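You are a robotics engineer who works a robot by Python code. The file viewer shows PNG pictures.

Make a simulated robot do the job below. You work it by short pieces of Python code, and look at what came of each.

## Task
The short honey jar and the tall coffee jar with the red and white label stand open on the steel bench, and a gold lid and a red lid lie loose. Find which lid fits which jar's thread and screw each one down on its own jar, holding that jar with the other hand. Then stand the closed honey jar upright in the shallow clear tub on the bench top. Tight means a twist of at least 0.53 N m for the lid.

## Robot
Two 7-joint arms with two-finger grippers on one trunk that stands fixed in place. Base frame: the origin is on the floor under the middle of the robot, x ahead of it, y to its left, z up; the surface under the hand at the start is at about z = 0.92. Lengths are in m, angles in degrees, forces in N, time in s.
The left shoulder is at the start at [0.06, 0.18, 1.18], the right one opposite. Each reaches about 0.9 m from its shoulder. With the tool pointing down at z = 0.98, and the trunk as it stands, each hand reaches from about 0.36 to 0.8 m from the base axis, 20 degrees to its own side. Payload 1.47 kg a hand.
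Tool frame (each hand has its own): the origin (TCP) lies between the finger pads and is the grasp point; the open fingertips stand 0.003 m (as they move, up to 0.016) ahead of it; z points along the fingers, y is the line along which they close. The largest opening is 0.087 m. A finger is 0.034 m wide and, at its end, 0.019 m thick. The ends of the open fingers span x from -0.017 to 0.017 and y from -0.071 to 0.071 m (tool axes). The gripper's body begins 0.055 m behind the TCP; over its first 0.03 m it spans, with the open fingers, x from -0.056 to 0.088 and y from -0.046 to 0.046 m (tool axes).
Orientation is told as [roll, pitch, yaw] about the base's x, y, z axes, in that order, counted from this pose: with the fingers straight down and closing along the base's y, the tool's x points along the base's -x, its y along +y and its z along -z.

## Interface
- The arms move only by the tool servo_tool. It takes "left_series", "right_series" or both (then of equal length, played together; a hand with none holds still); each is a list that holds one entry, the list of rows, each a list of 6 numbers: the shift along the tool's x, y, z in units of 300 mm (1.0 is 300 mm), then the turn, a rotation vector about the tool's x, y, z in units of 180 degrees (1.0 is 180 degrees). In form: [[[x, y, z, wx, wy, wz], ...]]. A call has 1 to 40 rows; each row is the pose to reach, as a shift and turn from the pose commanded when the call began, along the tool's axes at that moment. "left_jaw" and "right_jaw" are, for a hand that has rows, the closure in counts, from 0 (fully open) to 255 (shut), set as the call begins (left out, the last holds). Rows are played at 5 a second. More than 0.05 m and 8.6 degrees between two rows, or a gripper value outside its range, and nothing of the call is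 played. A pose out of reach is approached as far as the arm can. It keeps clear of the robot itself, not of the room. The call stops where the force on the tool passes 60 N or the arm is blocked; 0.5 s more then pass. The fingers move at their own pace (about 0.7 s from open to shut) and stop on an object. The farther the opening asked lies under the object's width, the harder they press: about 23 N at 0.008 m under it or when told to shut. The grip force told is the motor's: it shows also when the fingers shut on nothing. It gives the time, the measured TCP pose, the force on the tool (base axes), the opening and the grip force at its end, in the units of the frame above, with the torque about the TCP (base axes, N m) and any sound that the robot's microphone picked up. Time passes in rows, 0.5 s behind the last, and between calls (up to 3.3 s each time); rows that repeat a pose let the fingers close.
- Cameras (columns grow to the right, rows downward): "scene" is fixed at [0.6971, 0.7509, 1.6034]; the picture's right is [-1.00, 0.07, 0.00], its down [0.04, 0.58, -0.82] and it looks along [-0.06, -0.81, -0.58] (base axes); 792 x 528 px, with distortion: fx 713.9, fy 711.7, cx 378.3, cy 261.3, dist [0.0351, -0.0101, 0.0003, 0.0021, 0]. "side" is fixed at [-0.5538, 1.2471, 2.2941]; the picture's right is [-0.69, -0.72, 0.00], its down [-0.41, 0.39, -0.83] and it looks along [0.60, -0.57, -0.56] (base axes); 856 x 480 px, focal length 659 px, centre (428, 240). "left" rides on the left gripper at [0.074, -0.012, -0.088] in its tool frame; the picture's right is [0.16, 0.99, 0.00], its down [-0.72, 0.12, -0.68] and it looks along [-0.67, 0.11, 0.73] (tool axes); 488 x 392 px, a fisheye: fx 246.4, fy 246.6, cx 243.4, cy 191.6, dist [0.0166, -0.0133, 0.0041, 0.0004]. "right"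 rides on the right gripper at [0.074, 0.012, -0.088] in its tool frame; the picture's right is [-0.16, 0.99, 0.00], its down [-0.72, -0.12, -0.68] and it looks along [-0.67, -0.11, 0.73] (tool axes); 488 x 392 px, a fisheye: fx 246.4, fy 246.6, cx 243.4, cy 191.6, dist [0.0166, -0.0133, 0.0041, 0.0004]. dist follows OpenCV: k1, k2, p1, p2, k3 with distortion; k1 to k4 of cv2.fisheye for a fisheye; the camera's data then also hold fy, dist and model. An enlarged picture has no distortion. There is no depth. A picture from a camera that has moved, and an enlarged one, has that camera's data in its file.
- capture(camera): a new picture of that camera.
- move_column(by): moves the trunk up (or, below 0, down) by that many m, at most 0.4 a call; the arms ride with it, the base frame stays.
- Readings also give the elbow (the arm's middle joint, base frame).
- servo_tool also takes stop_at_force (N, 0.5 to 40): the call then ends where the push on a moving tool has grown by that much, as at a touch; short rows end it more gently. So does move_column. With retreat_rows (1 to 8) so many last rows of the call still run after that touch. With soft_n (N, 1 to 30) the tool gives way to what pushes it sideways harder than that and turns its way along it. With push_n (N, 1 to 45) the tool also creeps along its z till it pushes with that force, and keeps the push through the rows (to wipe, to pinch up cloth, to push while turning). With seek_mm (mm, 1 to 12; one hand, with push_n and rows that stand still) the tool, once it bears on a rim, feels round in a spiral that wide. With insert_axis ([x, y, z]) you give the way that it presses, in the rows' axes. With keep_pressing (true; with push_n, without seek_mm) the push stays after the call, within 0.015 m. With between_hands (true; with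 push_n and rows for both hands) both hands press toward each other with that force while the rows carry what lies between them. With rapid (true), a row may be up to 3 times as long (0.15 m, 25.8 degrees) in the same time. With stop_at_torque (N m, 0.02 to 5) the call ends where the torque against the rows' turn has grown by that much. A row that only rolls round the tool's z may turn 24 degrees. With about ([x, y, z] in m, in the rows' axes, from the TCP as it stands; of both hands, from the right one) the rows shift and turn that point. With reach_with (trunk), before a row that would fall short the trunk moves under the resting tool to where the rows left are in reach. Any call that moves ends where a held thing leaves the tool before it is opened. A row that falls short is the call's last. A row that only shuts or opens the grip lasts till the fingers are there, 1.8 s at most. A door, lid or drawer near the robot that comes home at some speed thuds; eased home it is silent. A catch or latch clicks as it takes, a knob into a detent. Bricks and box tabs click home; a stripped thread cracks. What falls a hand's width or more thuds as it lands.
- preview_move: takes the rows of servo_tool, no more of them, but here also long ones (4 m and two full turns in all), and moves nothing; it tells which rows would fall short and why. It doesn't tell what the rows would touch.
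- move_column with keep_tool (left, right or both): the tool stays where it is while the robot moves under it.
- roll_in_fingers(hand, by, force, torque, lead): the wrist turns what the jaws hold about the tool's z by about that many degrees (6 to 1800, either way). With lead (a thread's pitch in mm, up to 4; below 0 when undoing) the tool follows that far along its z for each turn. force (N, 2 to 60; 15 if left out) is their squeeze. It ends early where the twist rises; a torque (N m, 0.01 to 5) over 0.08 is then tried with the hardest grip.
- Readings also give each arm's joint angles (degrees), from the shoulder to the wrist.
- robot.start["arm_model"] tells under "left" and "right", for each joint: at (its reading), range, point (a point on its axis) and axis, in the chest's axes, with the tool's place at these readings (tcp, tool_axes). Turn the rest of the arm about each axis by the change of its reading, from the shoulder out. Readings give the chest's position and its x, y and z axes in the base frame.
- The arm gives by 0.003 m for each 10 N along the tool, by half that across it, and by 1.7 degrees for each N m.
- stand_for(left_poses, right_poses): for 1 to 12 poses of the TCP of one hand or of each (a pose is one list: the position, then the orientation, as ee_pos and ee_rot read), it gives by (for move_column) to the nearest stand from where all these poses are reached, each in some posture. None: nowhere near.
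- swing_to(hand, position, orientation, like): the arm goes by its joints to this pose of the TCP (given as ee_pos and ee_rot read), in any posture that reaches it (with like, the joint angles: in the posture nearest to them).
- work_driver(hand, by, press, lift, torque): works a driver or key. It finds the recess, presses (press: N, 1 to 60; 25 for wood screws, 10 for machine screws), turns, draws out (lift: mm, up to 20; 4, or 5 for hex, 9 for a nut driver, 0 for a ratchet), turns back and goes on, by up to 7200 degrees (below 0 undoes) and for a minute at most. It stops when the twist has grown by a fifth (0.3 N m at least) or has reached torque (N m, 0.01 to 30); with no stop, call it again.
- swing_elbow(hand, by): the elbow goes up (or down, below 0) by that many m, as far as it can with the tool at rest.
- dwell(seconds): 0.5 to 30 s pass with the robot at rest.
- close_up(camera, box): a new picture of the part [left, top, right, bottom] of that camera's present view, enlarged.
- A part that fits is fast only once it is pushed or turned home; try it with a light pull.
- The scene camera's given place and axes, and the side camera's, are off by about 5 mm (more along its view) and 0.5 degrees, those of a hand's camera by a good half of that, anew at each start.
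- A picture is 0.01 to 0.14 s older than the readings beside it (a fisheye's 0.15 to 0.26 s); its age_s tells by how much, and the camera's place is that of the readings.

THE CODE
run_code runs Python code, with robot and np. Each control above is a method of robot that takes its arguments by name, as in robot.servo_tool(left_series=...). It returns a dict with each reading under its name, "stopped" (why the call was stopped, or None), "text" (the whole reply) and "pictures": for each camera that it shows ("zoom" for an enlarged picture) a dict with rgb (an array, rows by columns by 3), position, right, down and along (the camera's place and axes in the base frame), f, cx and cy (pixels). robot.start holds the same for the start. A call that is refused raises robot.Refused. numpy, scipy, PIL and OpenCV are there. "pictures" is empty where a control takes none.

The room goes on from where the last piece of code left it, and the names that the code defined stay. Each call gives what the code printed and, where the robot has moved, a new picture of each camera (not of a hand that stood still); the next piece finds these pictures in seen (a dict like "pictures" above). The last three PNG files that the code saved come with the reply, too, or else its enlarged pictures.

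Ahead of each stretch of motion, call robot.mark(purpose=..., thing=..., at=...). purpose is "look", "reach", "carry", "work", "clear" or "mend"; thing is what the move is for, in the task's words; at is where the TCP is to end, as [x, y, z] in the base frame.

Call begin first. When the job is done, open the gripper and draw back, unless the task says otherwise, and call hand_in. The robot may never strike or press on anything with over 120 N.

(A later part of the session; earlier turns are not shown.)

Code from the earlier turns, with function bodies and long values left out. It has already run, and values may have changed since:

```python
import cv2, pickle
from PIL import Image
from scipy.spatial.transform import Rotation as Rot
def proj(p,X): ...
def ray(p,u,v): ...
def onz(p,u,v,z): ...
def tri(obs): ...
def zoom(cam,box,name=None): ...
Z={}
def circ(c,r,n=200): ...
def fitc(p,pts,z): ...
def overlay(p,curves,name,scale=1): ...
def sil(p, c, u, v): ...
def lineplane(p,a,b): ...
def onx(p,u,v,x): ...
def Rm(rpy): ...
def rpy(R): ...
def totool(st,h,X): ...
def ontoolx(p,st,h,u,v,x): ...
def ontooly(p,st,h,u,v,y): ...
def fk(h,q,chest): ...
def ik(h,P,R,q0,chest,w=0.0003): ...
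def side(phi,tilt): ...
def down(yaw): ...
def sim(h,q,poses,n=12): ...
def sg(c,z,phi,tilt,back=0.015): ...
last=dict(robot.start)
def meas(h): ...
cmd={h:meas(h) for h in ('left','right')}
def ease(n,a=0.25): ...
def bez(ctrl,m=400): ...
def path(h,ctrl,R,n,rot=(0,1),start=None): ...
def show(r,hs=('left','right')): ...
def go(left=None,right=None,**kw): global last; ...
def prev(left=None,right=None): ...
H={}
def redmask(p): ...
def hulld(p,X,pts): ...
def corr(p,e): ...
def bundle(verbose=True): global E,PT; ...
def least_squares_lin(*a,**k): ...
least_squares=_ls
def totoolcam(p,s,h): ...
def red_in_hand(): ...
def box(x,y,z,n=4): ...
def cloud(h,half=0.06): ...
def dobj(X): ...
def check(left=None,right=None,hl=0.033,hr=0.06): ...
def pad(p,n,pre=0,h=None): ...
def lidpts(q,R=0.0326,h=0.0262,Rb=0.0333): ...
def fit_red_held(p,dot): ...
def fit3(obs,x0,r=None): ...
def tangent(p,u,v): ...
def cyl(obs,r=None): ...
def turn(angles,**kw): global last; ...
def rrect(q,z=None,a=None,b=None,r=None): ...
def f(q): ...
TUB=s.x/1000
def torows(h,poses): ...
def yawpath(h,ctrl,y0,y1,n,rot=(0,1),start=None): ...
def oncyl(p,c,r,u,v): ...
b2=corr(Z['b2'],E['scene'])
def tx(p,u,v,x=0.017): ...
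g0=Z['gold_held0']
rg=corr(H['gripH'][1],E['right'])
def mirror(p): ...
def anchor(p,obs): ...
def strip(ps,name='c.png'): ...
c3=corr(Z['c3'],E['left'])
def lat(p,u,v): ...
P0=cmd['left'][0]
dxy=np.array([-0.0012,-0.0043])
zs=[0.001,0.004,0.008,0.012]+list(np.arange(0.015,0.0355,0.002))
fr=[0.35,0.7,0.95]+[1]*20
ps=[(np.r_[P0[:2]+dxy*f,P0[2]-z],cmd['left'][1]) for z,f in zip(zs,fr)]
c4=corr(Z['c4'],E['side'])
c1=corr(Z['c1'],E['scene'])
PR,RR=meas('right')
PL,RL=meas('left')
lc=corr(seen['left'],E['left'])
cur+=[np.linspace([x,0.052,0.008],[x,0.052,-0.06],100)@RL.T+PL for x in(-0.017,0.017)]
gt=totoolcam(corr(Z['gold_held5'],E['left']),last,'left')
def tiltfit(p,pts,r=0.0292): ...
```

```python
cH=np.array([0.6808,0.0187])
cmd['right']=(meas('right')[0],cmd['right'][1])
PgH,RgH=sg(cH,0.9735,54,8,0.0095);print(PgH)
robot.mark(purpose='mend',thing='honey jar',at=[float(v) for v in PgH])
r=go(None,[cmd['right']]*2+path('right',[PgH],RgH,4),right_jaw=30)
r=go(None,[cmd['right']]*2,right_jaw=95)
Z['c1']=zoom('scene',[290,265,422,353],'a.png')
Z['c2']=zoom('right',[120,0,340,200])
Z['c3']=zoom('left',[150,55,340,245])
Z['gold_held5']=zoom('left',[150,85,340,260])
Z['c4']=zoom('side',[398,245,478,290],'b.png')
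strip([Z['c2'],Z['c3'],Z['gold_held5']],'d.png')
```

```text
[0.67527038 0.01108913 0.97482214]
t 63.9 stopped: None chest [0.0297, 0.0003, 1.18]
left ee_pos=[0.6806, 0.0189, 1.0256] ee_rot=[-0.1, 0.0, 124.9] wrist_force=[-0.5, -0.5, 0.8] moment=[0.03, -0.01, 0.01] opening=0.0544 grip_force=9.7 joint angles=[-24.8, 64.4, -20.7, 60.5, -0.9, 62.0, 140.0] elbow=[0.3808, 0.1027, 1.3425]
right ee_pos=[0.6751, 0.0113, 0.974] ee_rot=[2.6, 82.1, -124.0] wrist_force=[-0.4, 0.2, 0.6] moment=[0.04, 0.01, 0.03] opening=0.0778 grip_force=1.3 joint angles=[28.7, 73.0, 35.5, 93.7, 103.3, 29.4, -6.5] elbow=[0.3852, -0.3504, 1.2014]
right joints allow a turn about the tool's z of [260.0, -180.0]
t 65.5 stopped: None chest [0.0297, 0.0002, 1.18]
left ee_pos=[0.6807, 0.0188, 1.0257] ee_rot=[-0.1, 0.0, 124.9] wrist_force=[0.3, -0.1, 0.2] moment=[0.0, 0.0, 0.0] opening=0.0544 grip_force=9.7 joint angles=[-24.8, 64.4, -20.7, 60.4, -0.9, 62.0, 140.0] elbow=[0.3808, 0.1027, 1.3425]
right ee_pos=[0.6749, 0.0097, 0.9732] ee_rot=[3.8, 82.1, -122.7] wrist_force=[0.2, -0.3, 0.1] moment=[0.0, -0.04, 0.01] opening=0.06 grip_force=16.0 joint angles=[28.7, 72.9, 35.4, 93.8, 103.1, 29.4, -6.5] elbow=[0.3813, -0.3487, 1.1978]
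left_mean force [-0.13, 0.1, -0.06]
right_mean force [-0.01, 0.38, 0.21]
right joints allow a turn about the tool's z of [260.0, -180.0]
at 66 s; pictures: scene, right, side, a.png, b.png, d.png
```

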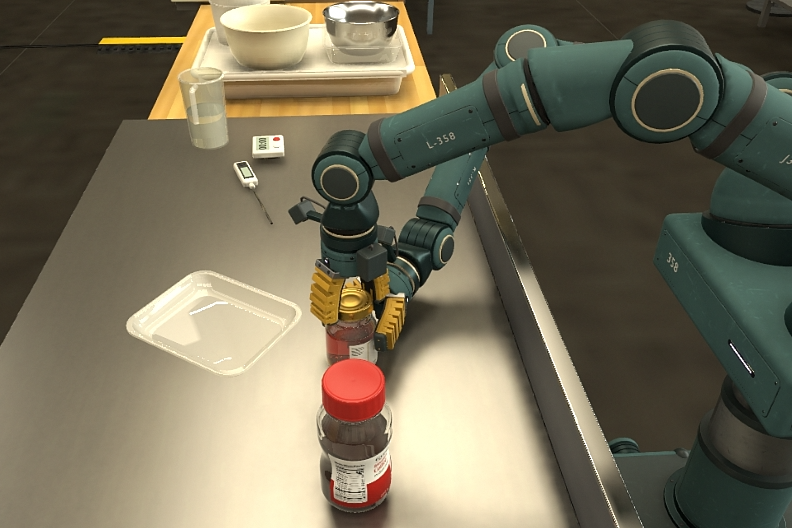

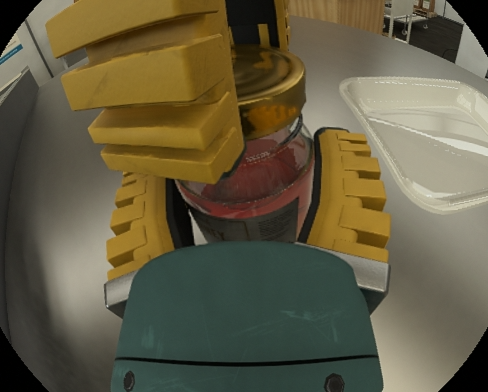

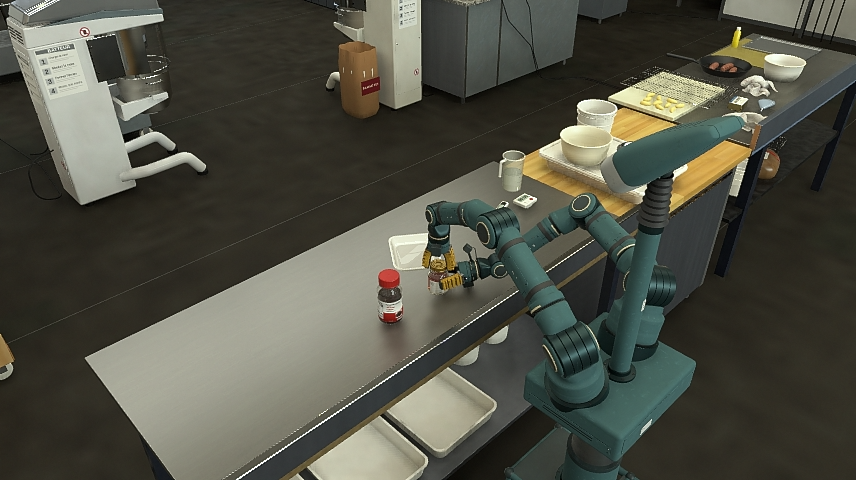

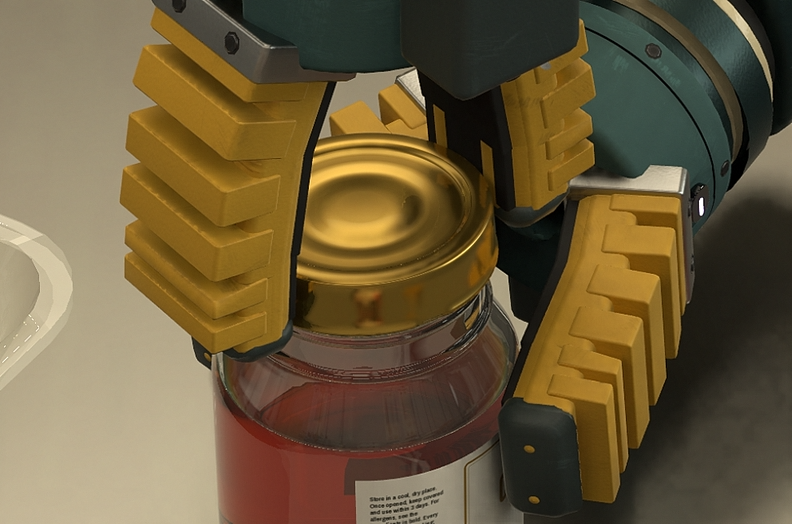

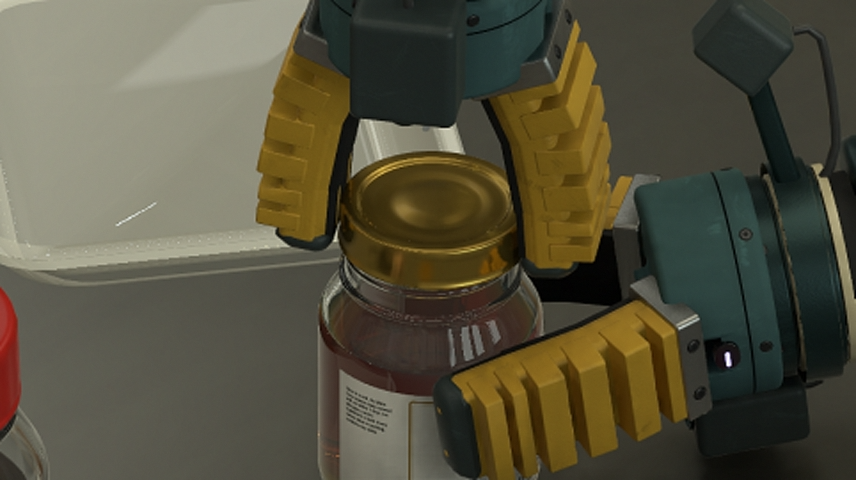

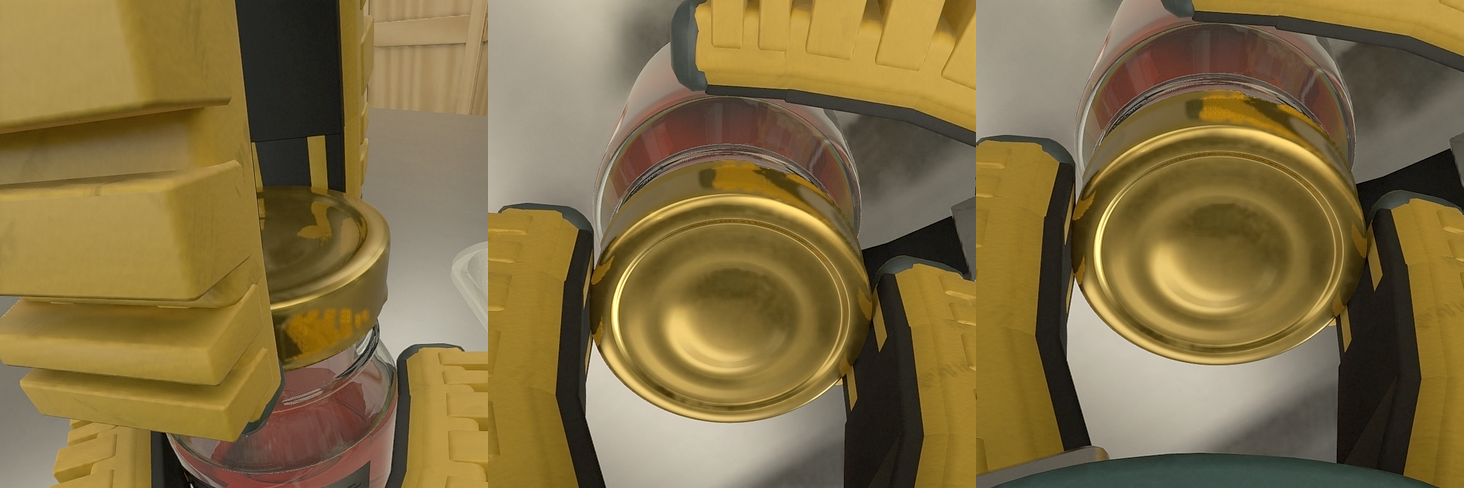

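```python
P0=cmd['left'][0]
robot.mark(purpose='carry',thing='gold lid',at=[0.681,0.018,1.018])
r=go([(P0-[0,0,z],cmd['left'][1]) for z in np.arange(0.0015,0.0136,0.0015)],stop_at_force=4)
Z['c1']=zoom('scene',[290,265,422,353],'a.png')
Z['c2']=zoom('right',[120,0,340,200])
Z['c3']=zoom('left',[150,55,340,245])
Z['gold_held5']=zoom('left',[150,85,340,260])
Z['c4']=zoom('side',[398,245,478,290],'b.png')
strip([Z['c2'],Z['c3'],Z['gold_held5']],'d.png')
```

```text
t 67.0 stopped: stopped in row 5 (left hand): the force on the tool changed by as much as was asked; the commanded pose now lies on the row's line, as far along as the tool got chest [0.0297, 0.0003, 1.18]
left ee_pos=[0.6802, 0.0181, 1.0209] ee_rot=[0.0, 0.0, 124.9] wrist_force=[0.4, 1.2, 0.7] moment=[0.03, 0.02, -0.02] opening=0.0544 grip_force=9.8 joint angles=[-24.6, 64.6, -20.7, 60.5, -0.8, 61.7, 139.9] elbow=[0.3787, 0.0969, 1.3428]
right ee_pos=[0.6749, 0.0096, 0.9731] ee_rot=[4.1, 82.1, -122.2] wrist_force=[0.2, -0.3, -0.9] moment=[-0.01, -0.03, 0.03] opening=0.06 grip_force=16.0 joint angles=[28.7, 72.9, 35.4, 93.7, 103.0, 29.4, -6.5] elbow=[0.3813, -0.3487, 1.1978]
left joints allow a turn about the tool's z of [340.0, -50.0]
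stopped in row 5 (left hand) the force on the tool changed by as much as was asked; the commanded pose now lies on the row's line, as far along as the tool got
at 67 s; pictures: scene, side, a.png, b.png, d.png
```

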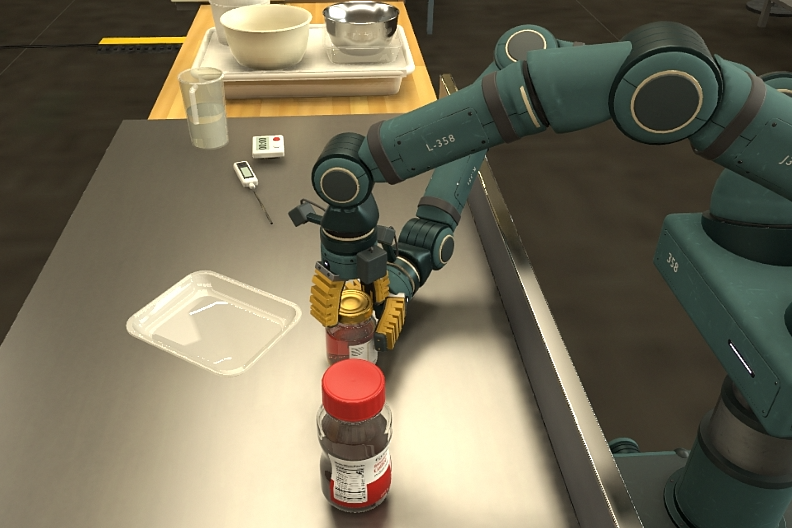

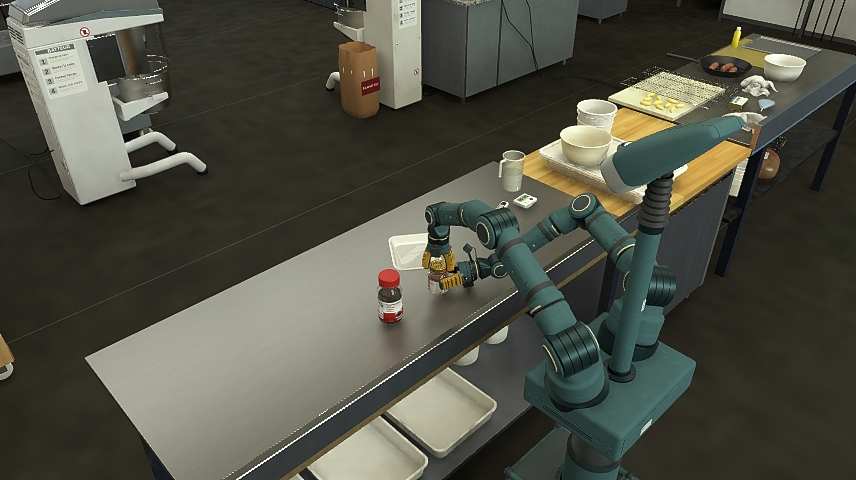

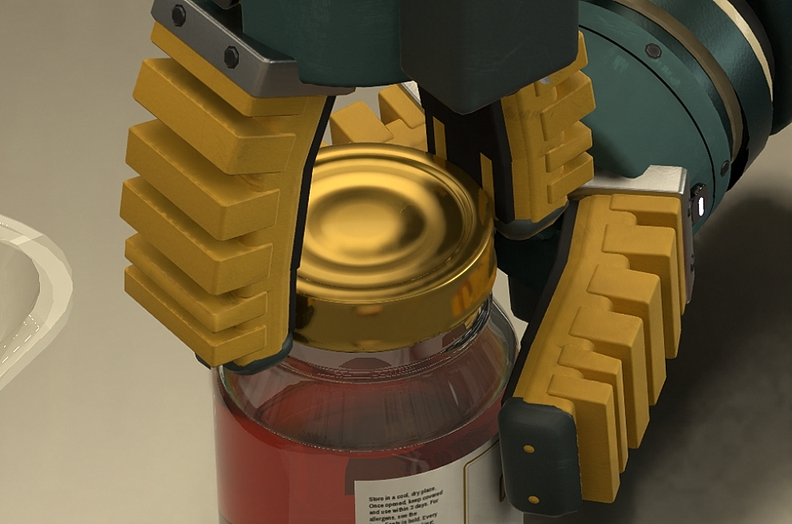

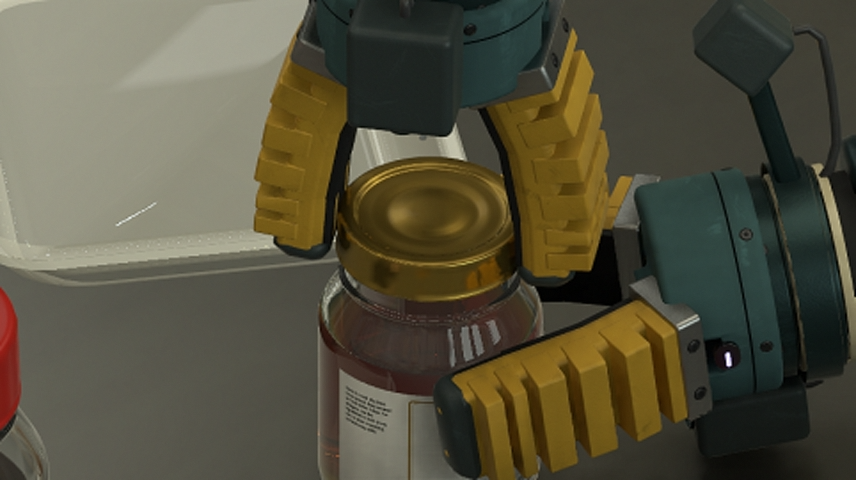

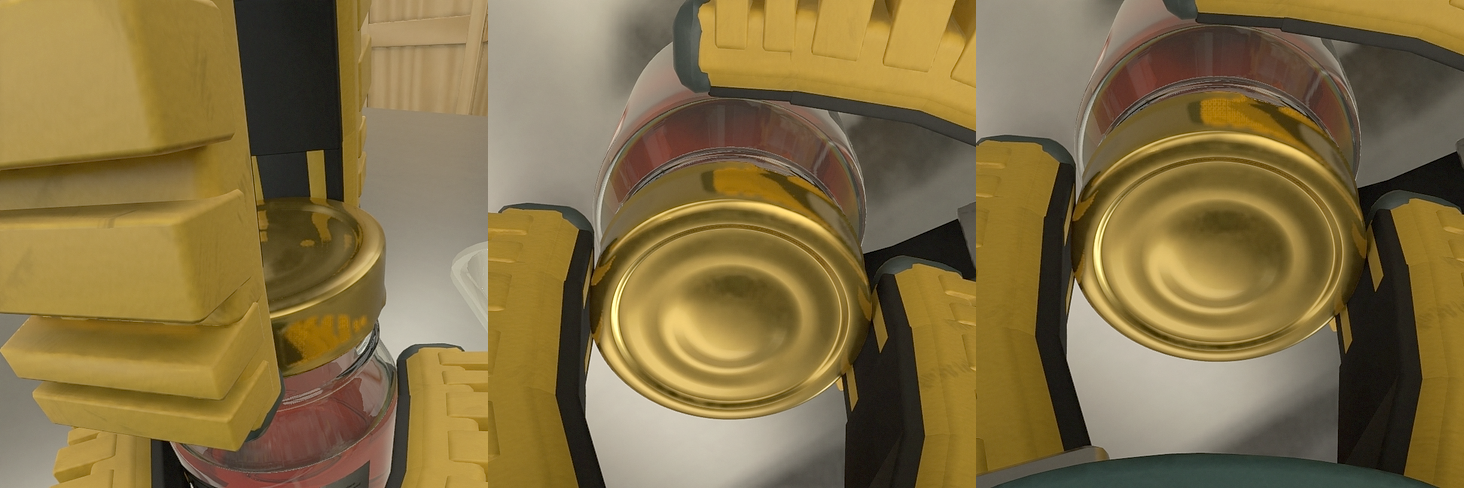

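```python
robot.mark(purpose='work',thing='gold lid',at=[0.681,0.018,1.018])
r=go(None,[cmd['right']],right_jaw=108)
ang=np.cumsum([2,6,10]+[13]*15+[9]+[5]*19);print(ang[-1],len(ang))
print(robot.preview_move(left_series=[[[0,0,0,0,0,float(a)/180] for a in ang]])['text'])
if r['right_opening']>0.056:
    r=turn(ang,push_n=6,stop_at_torque=0.3,left_jaw=120)
def snaps():
    Z['c1']=zoom('scene',[280,265,445,375],'a.png')
    Z['c2']=zoom('right',[120,0,340,200])
    Z['c3']=zoom('left',[150,55,340,245])
    Z['gold_held5']=zoom('left',[150,85,340,260])
    Z['c4']=zoom('side',[393,245,488,300],'b.png')
    strip([Z['c2'],Z['c3'],Z['gold_held5']],'d.png')
snaps()
```

```text
t 67.6 stopped: None chest [0.0297, 0.0003, 1.18]
left ee_pos=[0.6801, 0.0177, 1.021] ee_rot=[-0.1, 0.0, 124.9] wrist_force=[-0.1, 2.8, -0.2] moment=[0.03, 0.03, -0.02] opening=0.0544 grip_force=9.5 joint angles=[-24.7, 64.6, -20.7, 60.5, -0.9, 61.7, 139.9] elbow=[0.3787, 0.0969, 1.3428]
right ee_pos=[0.6747, 0.0094, 0.9746] ee_rot=[4.1, 82.1, -122.3] wrist_force=[0.4, -1.9, 0.3] moment=[0.02, 0.02, 0.05] opening=0.059 grip_force=22.5 joint angles=[28.8, 72.9, 35.4, 93.7, 102.8, 29.5, -6.3] elbow=[0.3813, -0.3487, 1.1978]
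left_mean force [0.12, 1.78, 0.59]
right_mean force [0.16, -0.77, -0.1]
right joints allow a turn about the tool's z of [260.0, -180.0]
317 38
every row is in reach
t 73.6 stopped: stopped in row 27 (left hand): the torque grew by the amount asked; the commanded pose is now the measured one chest [0.0297, 0.0001, 1.1799]
left ee_pos=[0.6818, 0.0196, 1.0198] ee_rot=[0.0, 0.0, -131.3] wrist_force=[-0.4, 1.3, 0.6] moment=[-0.01, 0.03, -0.29] opening=0.054 grip_force=21.6 joint angles=[-3.0, 65.4, 24.6, 60.6, -45.0, 69.6, -95.1] elbow=[0.4048, 0.1859, 1.3041]
right ee_pos=[0.6731, 0.008, 0.9749] ee_rot=[2.8, 82.2, -123.8] wrist_force=[1.7, -2.0, -0.5] moment=[0.02, 0.01, 0.18] opening=0.058 grip_force=23.9 joint angles=[29.0, 72.8, 35.4, 93.9, 102.8, 29.5, -6.2] elbow=[0.3843, -0.3514, 1.2015]
left joints allow a turn about the tool's z of [80.0, -310.0]
stopped in row 27 (left hand) the torque grew by the amount asked; the commanded pose is now the measured one
at 74 s; pictures: scene, left, side, a.png, b.png, d.png
```

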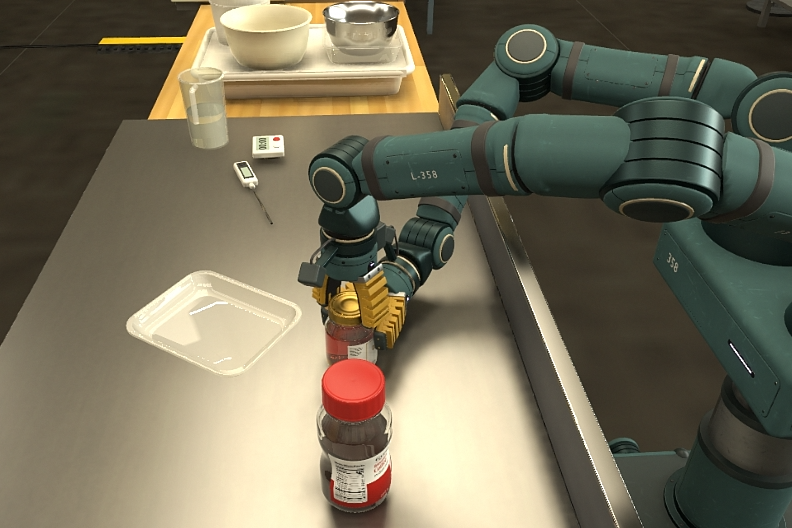

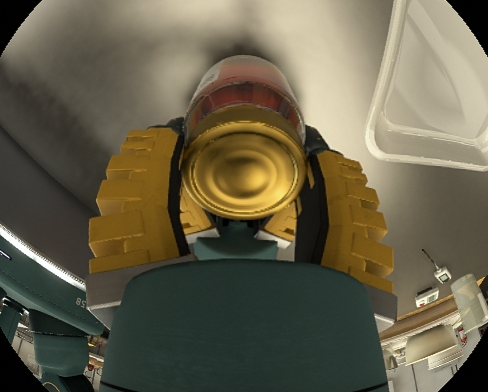

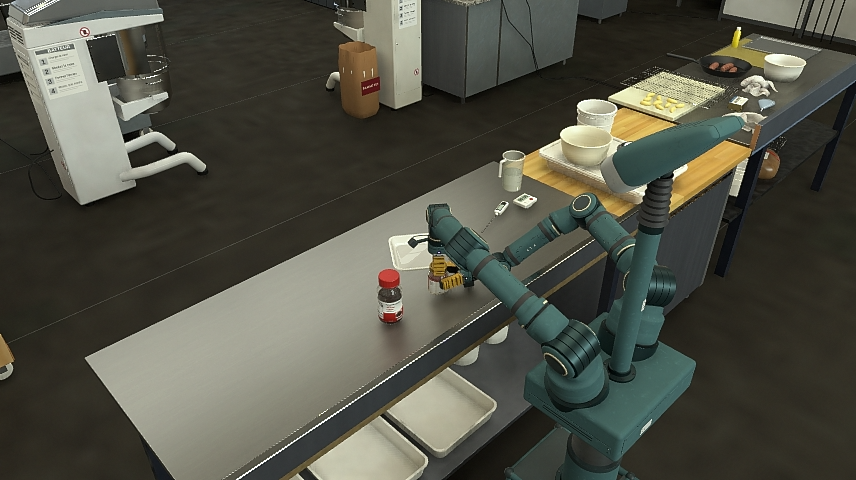

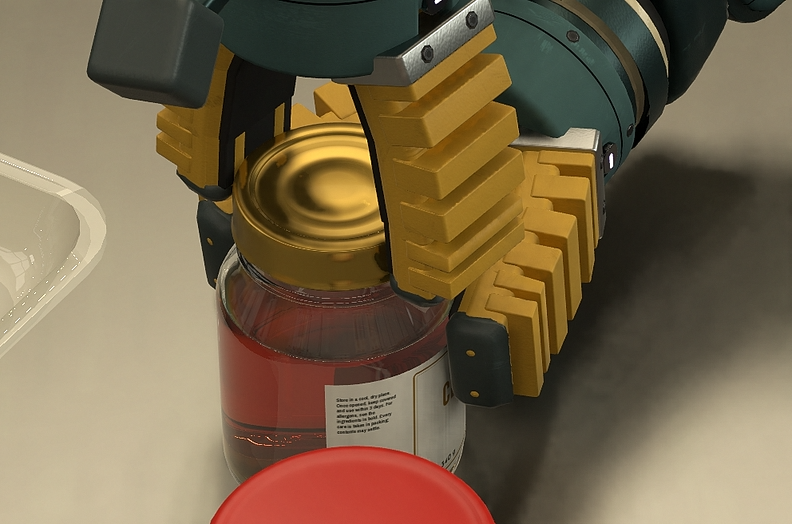

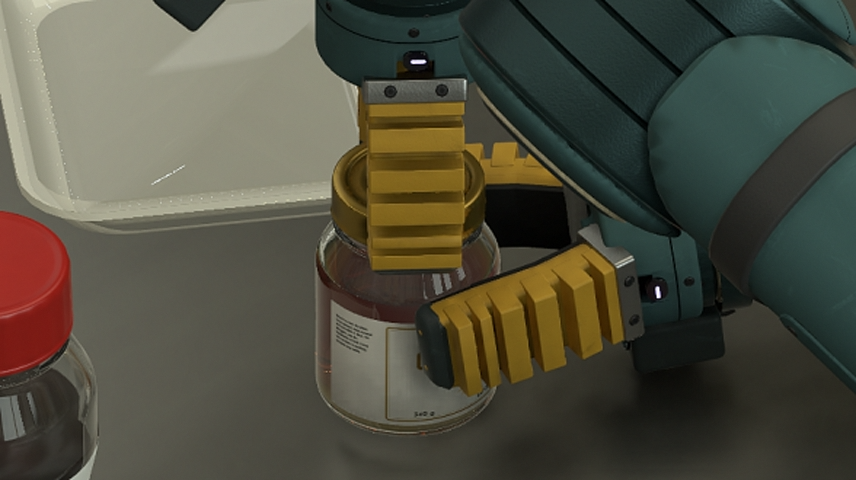

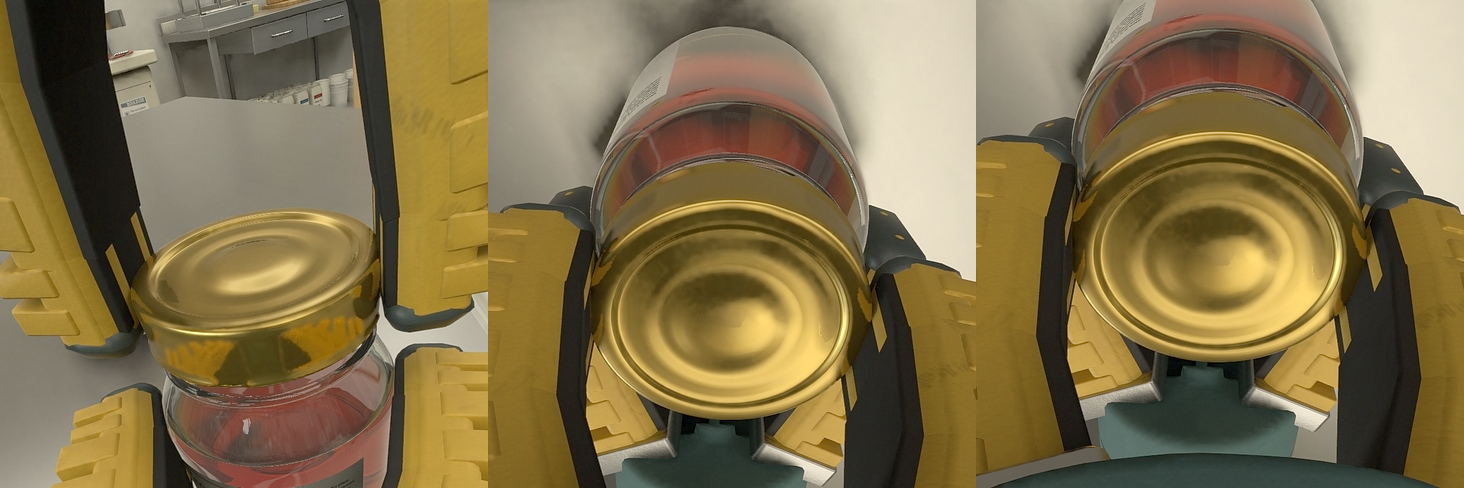

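```python
r=turn([1,3,5,7,9,11,13,15,16],push_n=10,stop_at_torque=1.15)
snaps()
```

```text
t 75.8 stopped: None chest [0.0298, -0.0002, 1.1805]
left ee_pos=[0.683, 0.0194, 1.0185] ee_rot=[0.3, 0.5, -145.8] wrist_force=[1.2, 3.1, 7.4] moment=[0.06, 0.03, 0.48] opening=0.0558 grip_force=21.6 joint angles=[-2.1, 65.9, 26.3, 60.7, -47.2, 69.6, -108.7] elbow=[0.4066, 0.1957, 1.2972]
right ee_pos=[0.6722, 0.0074, 0.9751] ee_rot=[1.3, 82.2, -126.3] wrist_force=[-2.8, -3.7, 0.8] moment=[0.1, 0.03, -0.38] opening=0.0572 grip_force=22.4 joint angles=[29.2, 72.8, 35.5, 94.6, 105.8, 29.8, -8.8] elbow=[0.3829, -0.3546, 1.1999]
left joints allow a turn about the tool's z of [70.0, -320.0]
at 76 s; pictures: scene, left, side, a.png, b.png, d.png
```

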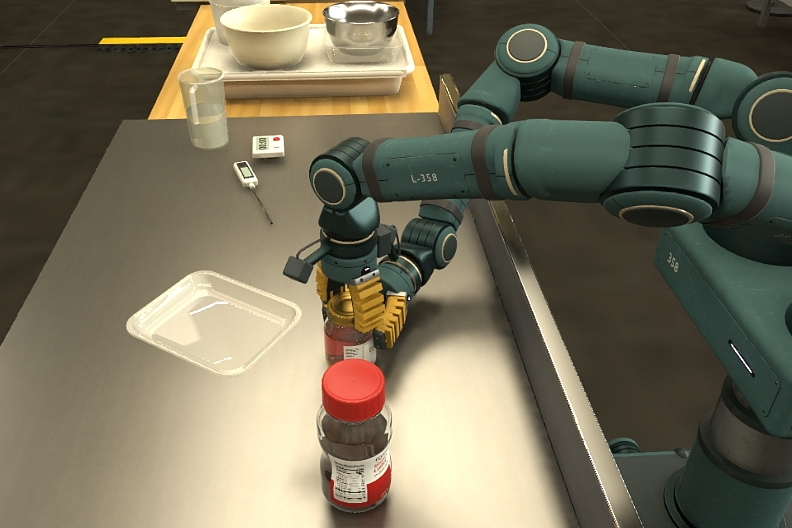

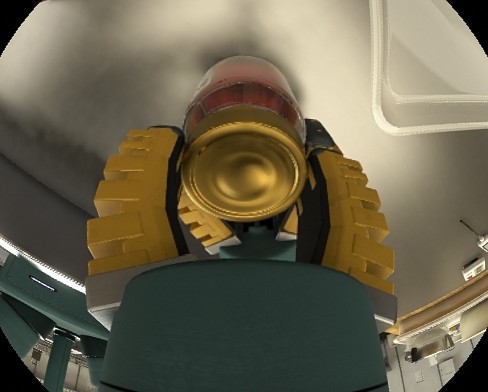

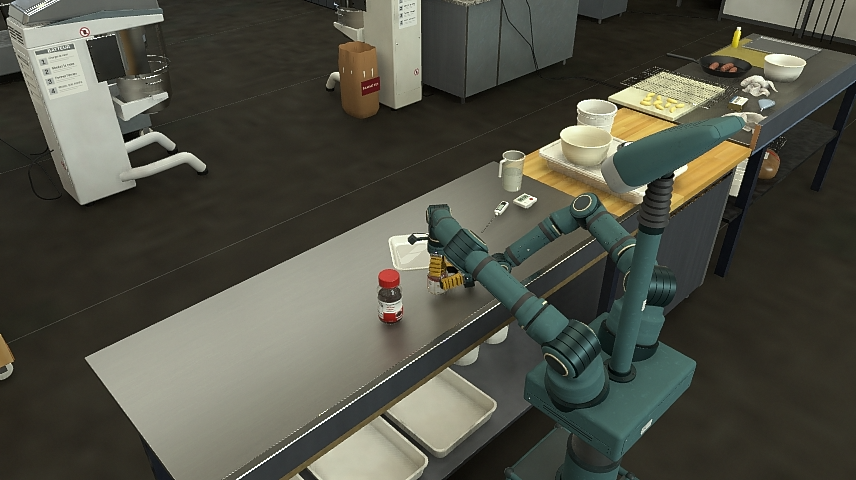

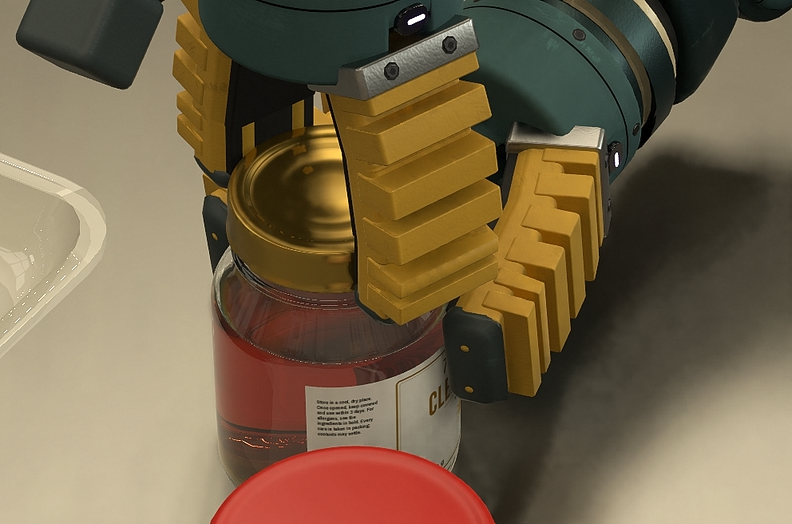

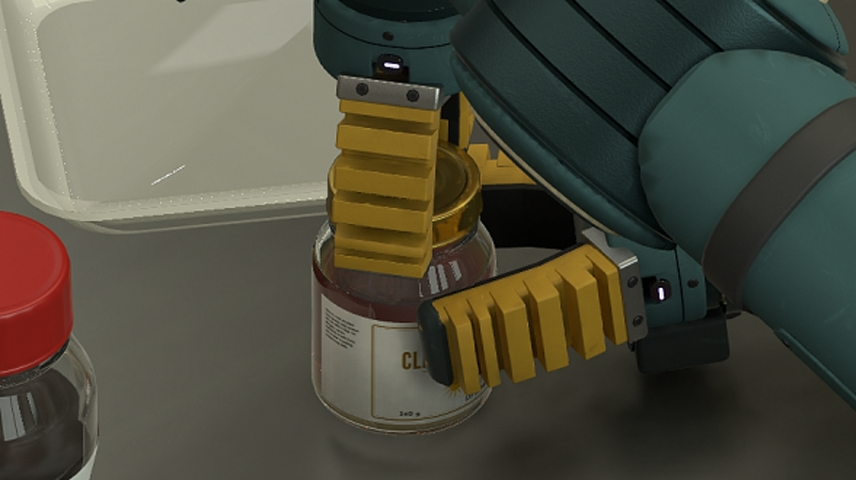

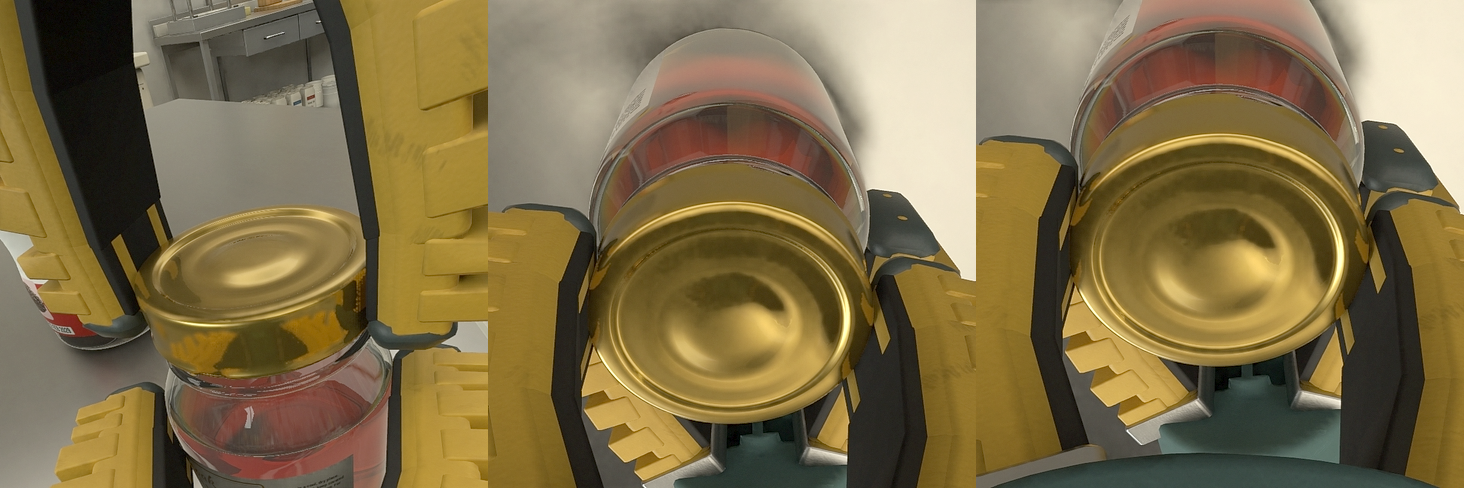

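```python
a=Z['gold_held4']['rgb'][70:170,100:400];b=Z['gold_held5']['rgb'][70:170,100:400];c=Z['gold_held3']['rgb'][70:170,100:400]
Image.fromarray(np.clip(cv2.resize(np.vstack([c,a,b]),None,fx=4,fy=4,interpolation=cv2.INTER_CUBIC).astype(float)**0.7*6,0,255).astype(np.uint8)).save('a.png')
Z['t_r2']=zoom('right',[325,60,487,225],'b.png')
overlay(corr(H['gripH'][1],E['right']),[rrect(TUB)],'c.png',4)
im=np.array(Image.open('c.png'))[200:1000,1300:];Image.fromarray(im).save('c.png')
```

```text
at 76 s; pictures: a.png, b.png, c.png
```

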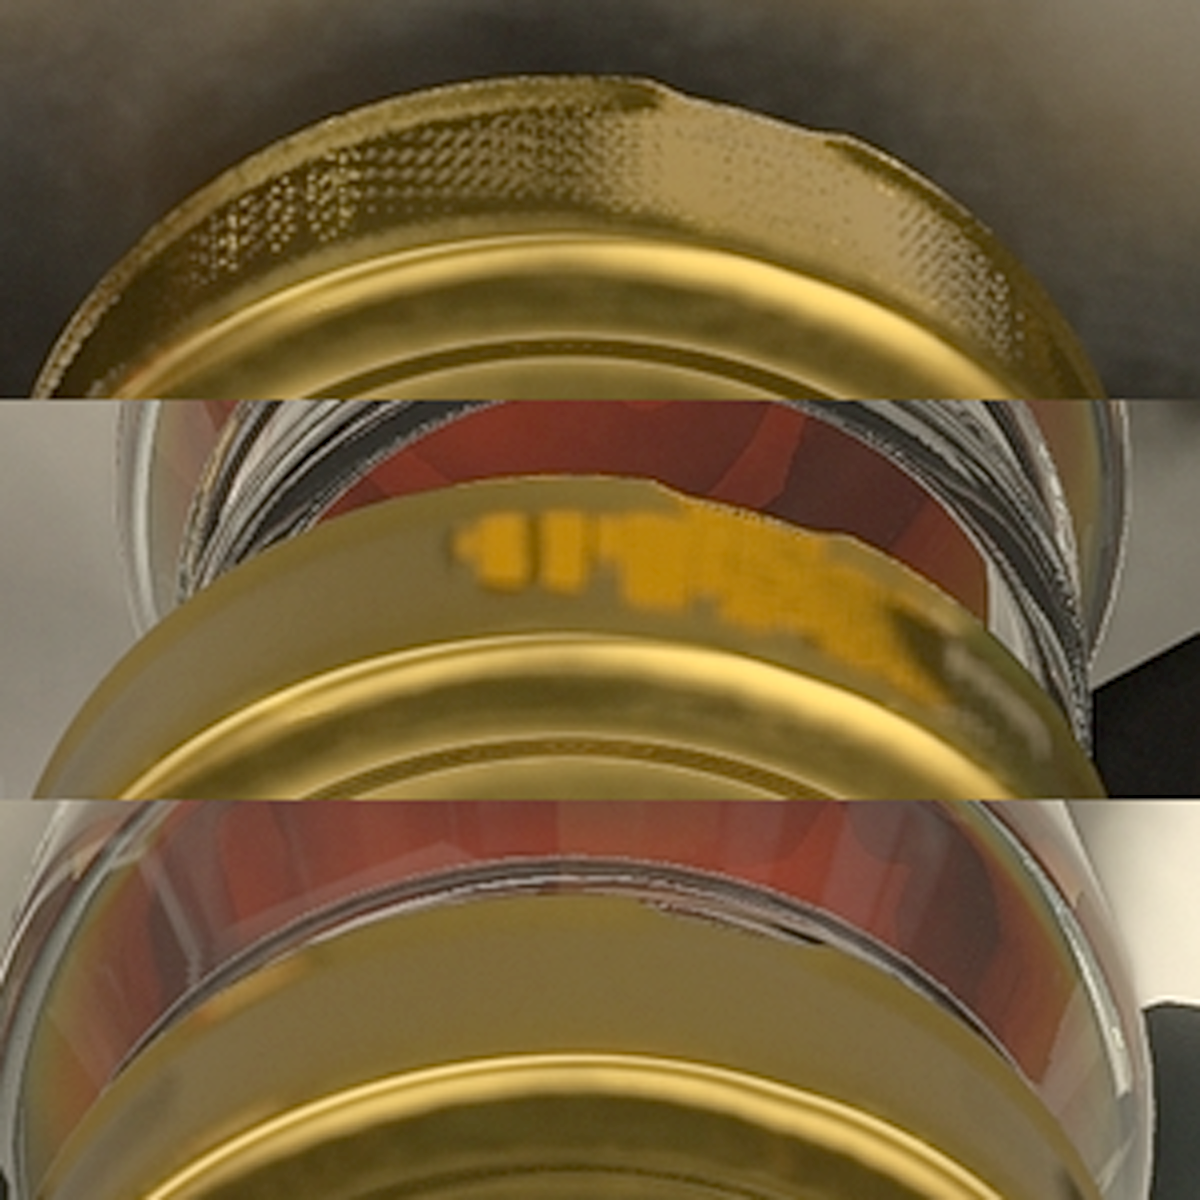

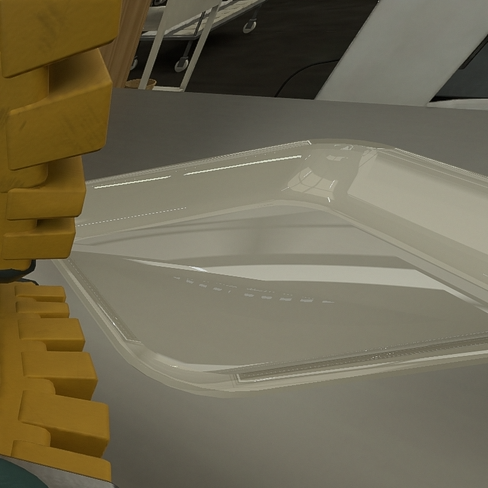

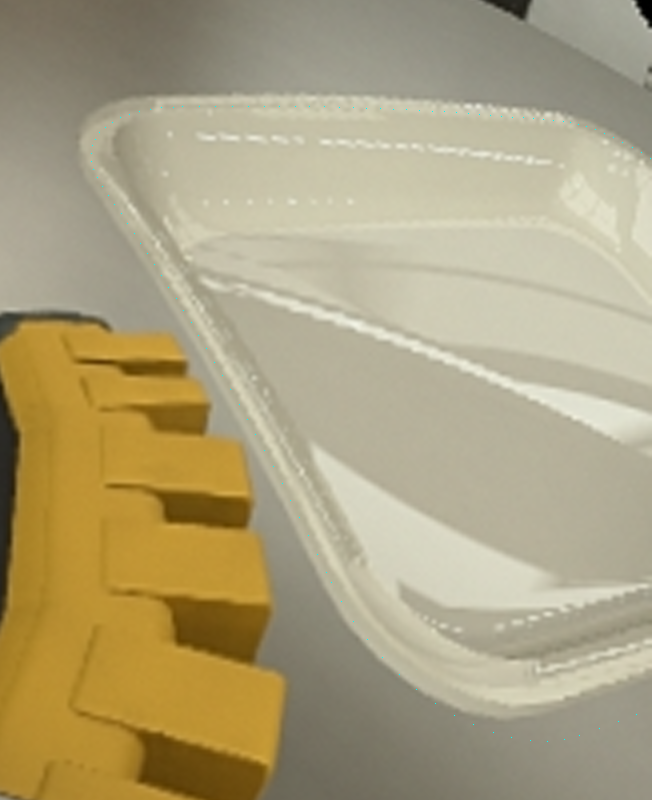

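```python
r=turn([0.5,1.5,3.5,5.5,7.5,9.5,11,12],push_n=15,stop_at_torque=0.4)
snaps()
```

```text
t 77.7 stopped: None chest [0.0294, -0.0003, 1.1806]
left ee_pos=[0.6834, 0.02, 1.0162] ee_rot=[0.5, 0.5, -157.4] wrist_force=[4.6, 2.9, 15.6] moment=[0.04, -0.01, 0.58] opening=0.0573 grip_force=21.2 joint angles=[-1.2, 66.6, 27.9, 60.4, -48.5, 70.0, -120.0] elbow=[0.4052, 0.1966, 1.2954]
right ee_pos=[0.6725, 0.0067, 0.9738] ee_rot=[0.2, 82.2, -127.5] wrist_force=[-4.4, -4.6, 0.1] moment=[0.15, 0.1, -0.46] opening=0.0569 grip_force=21.8 joint angles=[29.3, 72.8, 35.5, 94.7, 106.0, 29.8, -8.8] elbow=[0.3804, -0.3524, 1.1981]
left joints allow a turn about the tool's z of [50.0, -340.0]
at 78 s; pictures: scene, left, side, a.png, b.png, d.png
```

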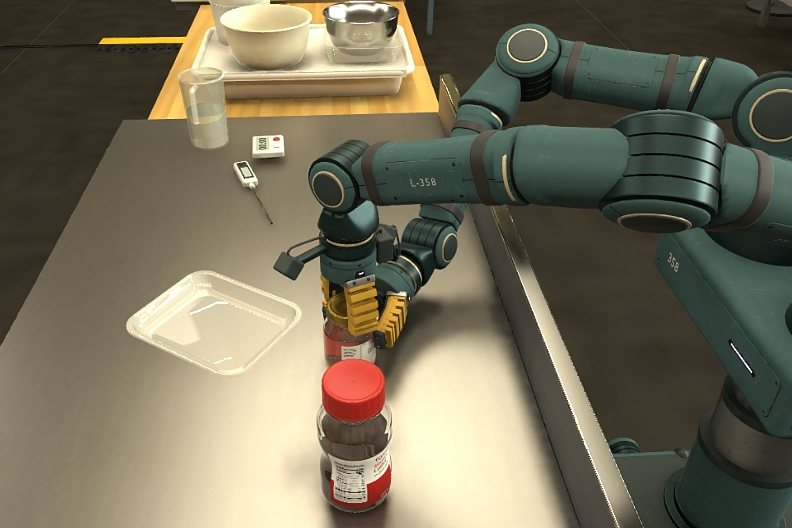

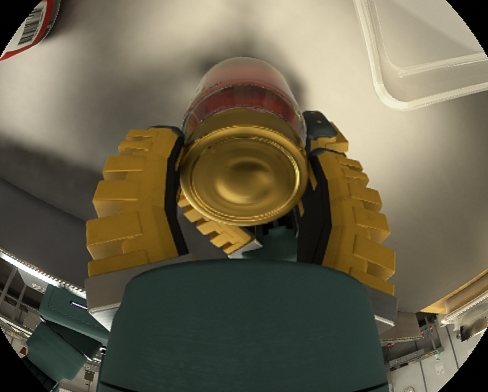

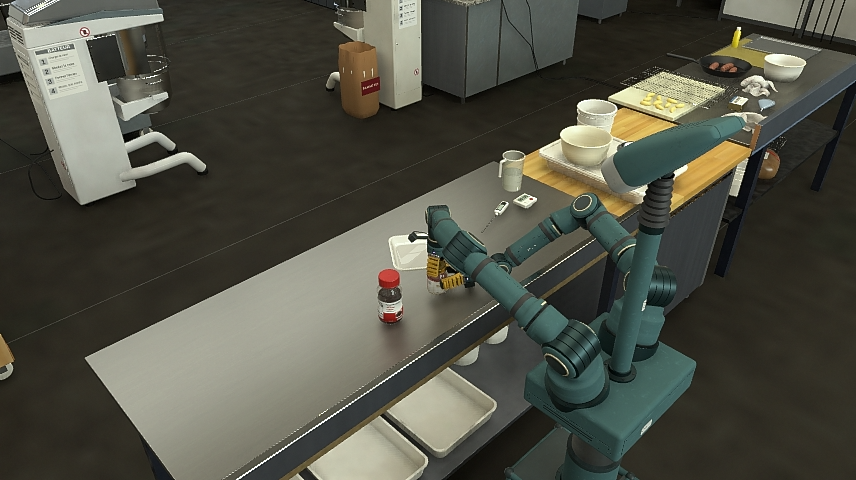

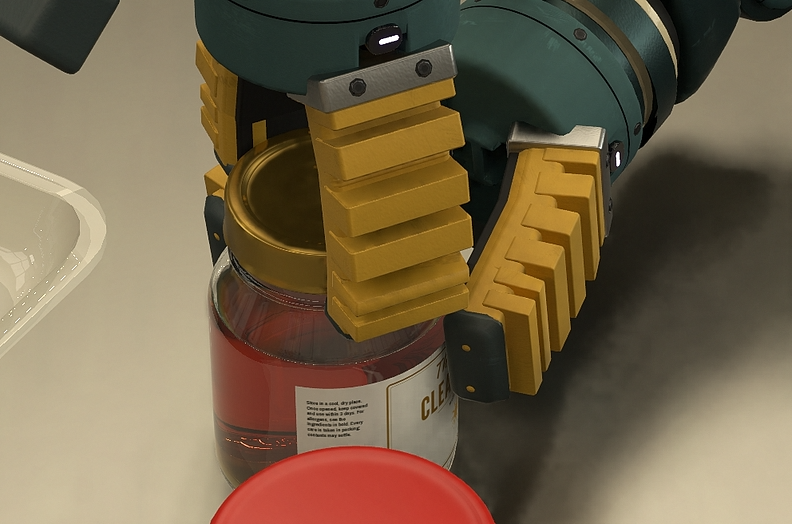

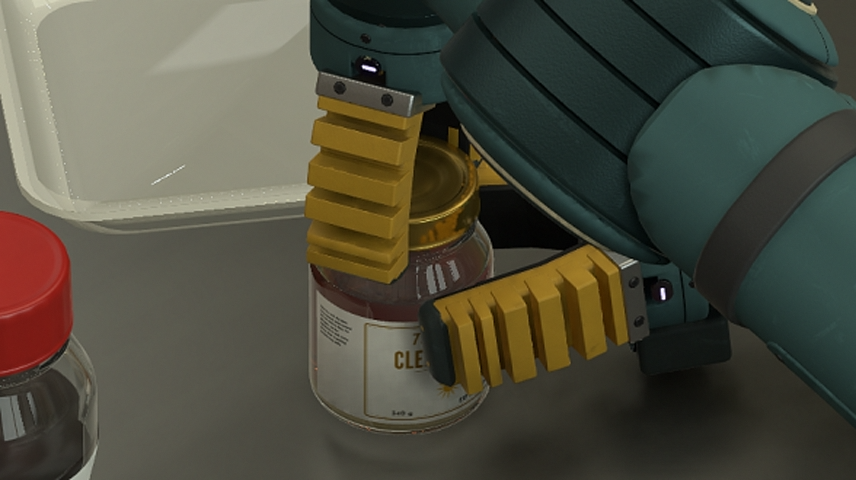

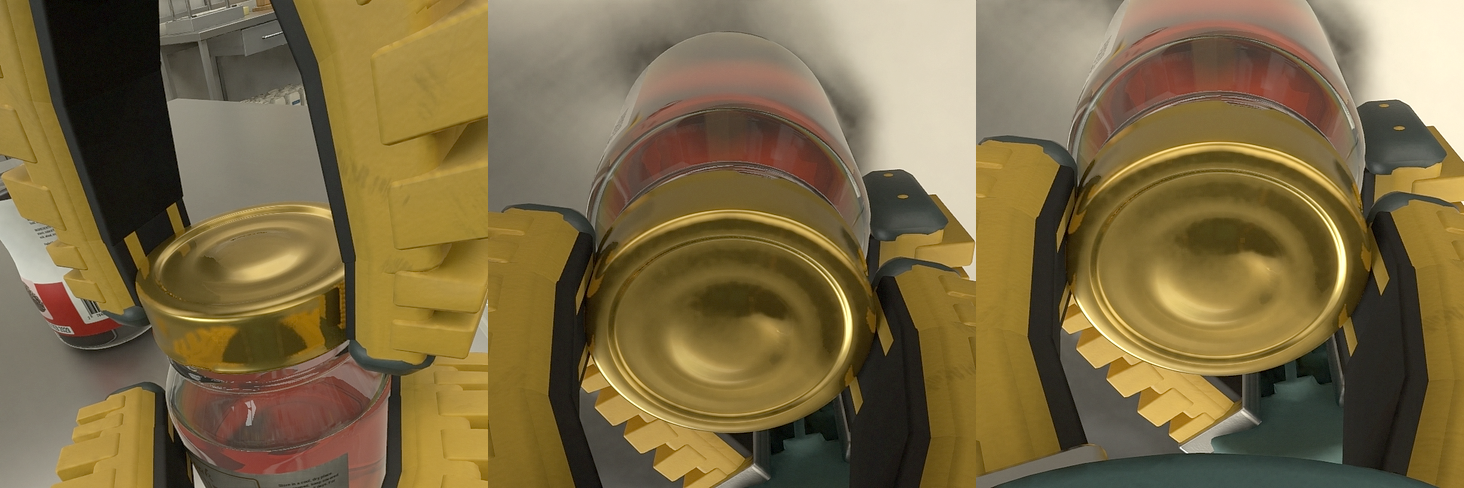

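```python
c1=corr(Z['c1'],E['scene']);c4=corr(Z['c4'],E['side'])
cH=cyl([(c1,209,310,-1),(c1,457,420,1),(c4,309,360,-1),(c4,495,268,1)])[:2]
from scipy.spatial import cKDTree
def dense(h,half):
    s=-1 if h=='left' else 1;t=np.linspace(0,2*np.pi,90,endpoint=False)
    P={'body':np.vstack([np.c_[r*np.cos(t),r*np.sin(t),np.full(90,z)] for z,r in [(-0.055,.02),(-0.055,.028)]+[(z,.036) for z in np.arange(-0.055,-0.13,-0.003)]])}
    P['box']=box((-0.058,-0.035),(-0.018,0.018),(-0.103,-0.063),13)
    C=np.array([(0.084,-0.080),(0.100,-0.098),(0.08,-0.116),(0.064,-0.097)])
    P['cam']=np.array([[x,s*0.012+y,z] for i in range(4) for x,z in np.linspace(C[i],C[(i+1)%4],10) for y in np.linspace(-0.015,0.015,12)])
    F=[]
    for sg_ in(1,-1):
        for L in ([(0.017,-0.05),(half-0.005,-0.037),(half,-0.012),(half,0.014),(half+0.021,0.011),(half+0.024,-0.018),(half+0.021,-0.045),(0.045,-0.068)],):
            for a,b in zip(L[:-1],L[1:]):
                F+=[[x,sg_*y,z] for y,z in np.linspace(a,b,10) for x in np.linspace(-0.017,0.017,12)]
    P['fing']=np.array(F);return P
DL=dense('left',0.029);DR=dense('right',0.035)
def gaps(L,Rr_):
    out={}
    for a,X in DL.items():
        T=cKDTree(X@L[1].T+L[0])
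        for b,Y in DR.items():
            d=T.query(Y@Rr_[1].T+Rr_[0])[0].min()
            if d<0.014: out[a+'-'+b]=round(d*1000)
    return out
for phi,t in [(54,13),(50,14),(52,16),(47,14)]:
    print(phi,t,[gaps((np.r_[cH,1.016],down(y)),sg(cH,0.9735,phi,t,0.003)) for y in (-158,-164,-170)])
```

```text
[0.6842 0.0187 0.0353] [-0.32  0.3   0.32 -0.3 ]
54 13 [{'box-cam': 13, 'fing-body': 12, 'fing-fing': 4}, {'fing-body': 7, 'fing-fing': 4}, {'fing-body': 3, 'fing-fing': 3}]
50 14 [{'box-cam': 9, 'fing-fing': 4}, {'box-cam': 14, 'fing-body': 10, 'fing-fing': 3}, {'fing-body': 5, 'fing-fing': 3}]
52 16 [{'box-cam': 8, 'fing-body': 12, 'fing-fing': 3}, {'box-cam': 13, 'fing-body': 7, 'fing-fing': 2}, {'fing-body': 2, 'fing-cam': 13, 'fing-fing': 1}]
47 14 [{'box-cam': 6, 'fing-fing': 5}, {'box-cam': 11, 'fing-body': 12, 'fing-fing': 4}, {'fing-body': 7, 'fing-fing': 3}]
at 78 s; pictures: none, as the robot has not moved
```

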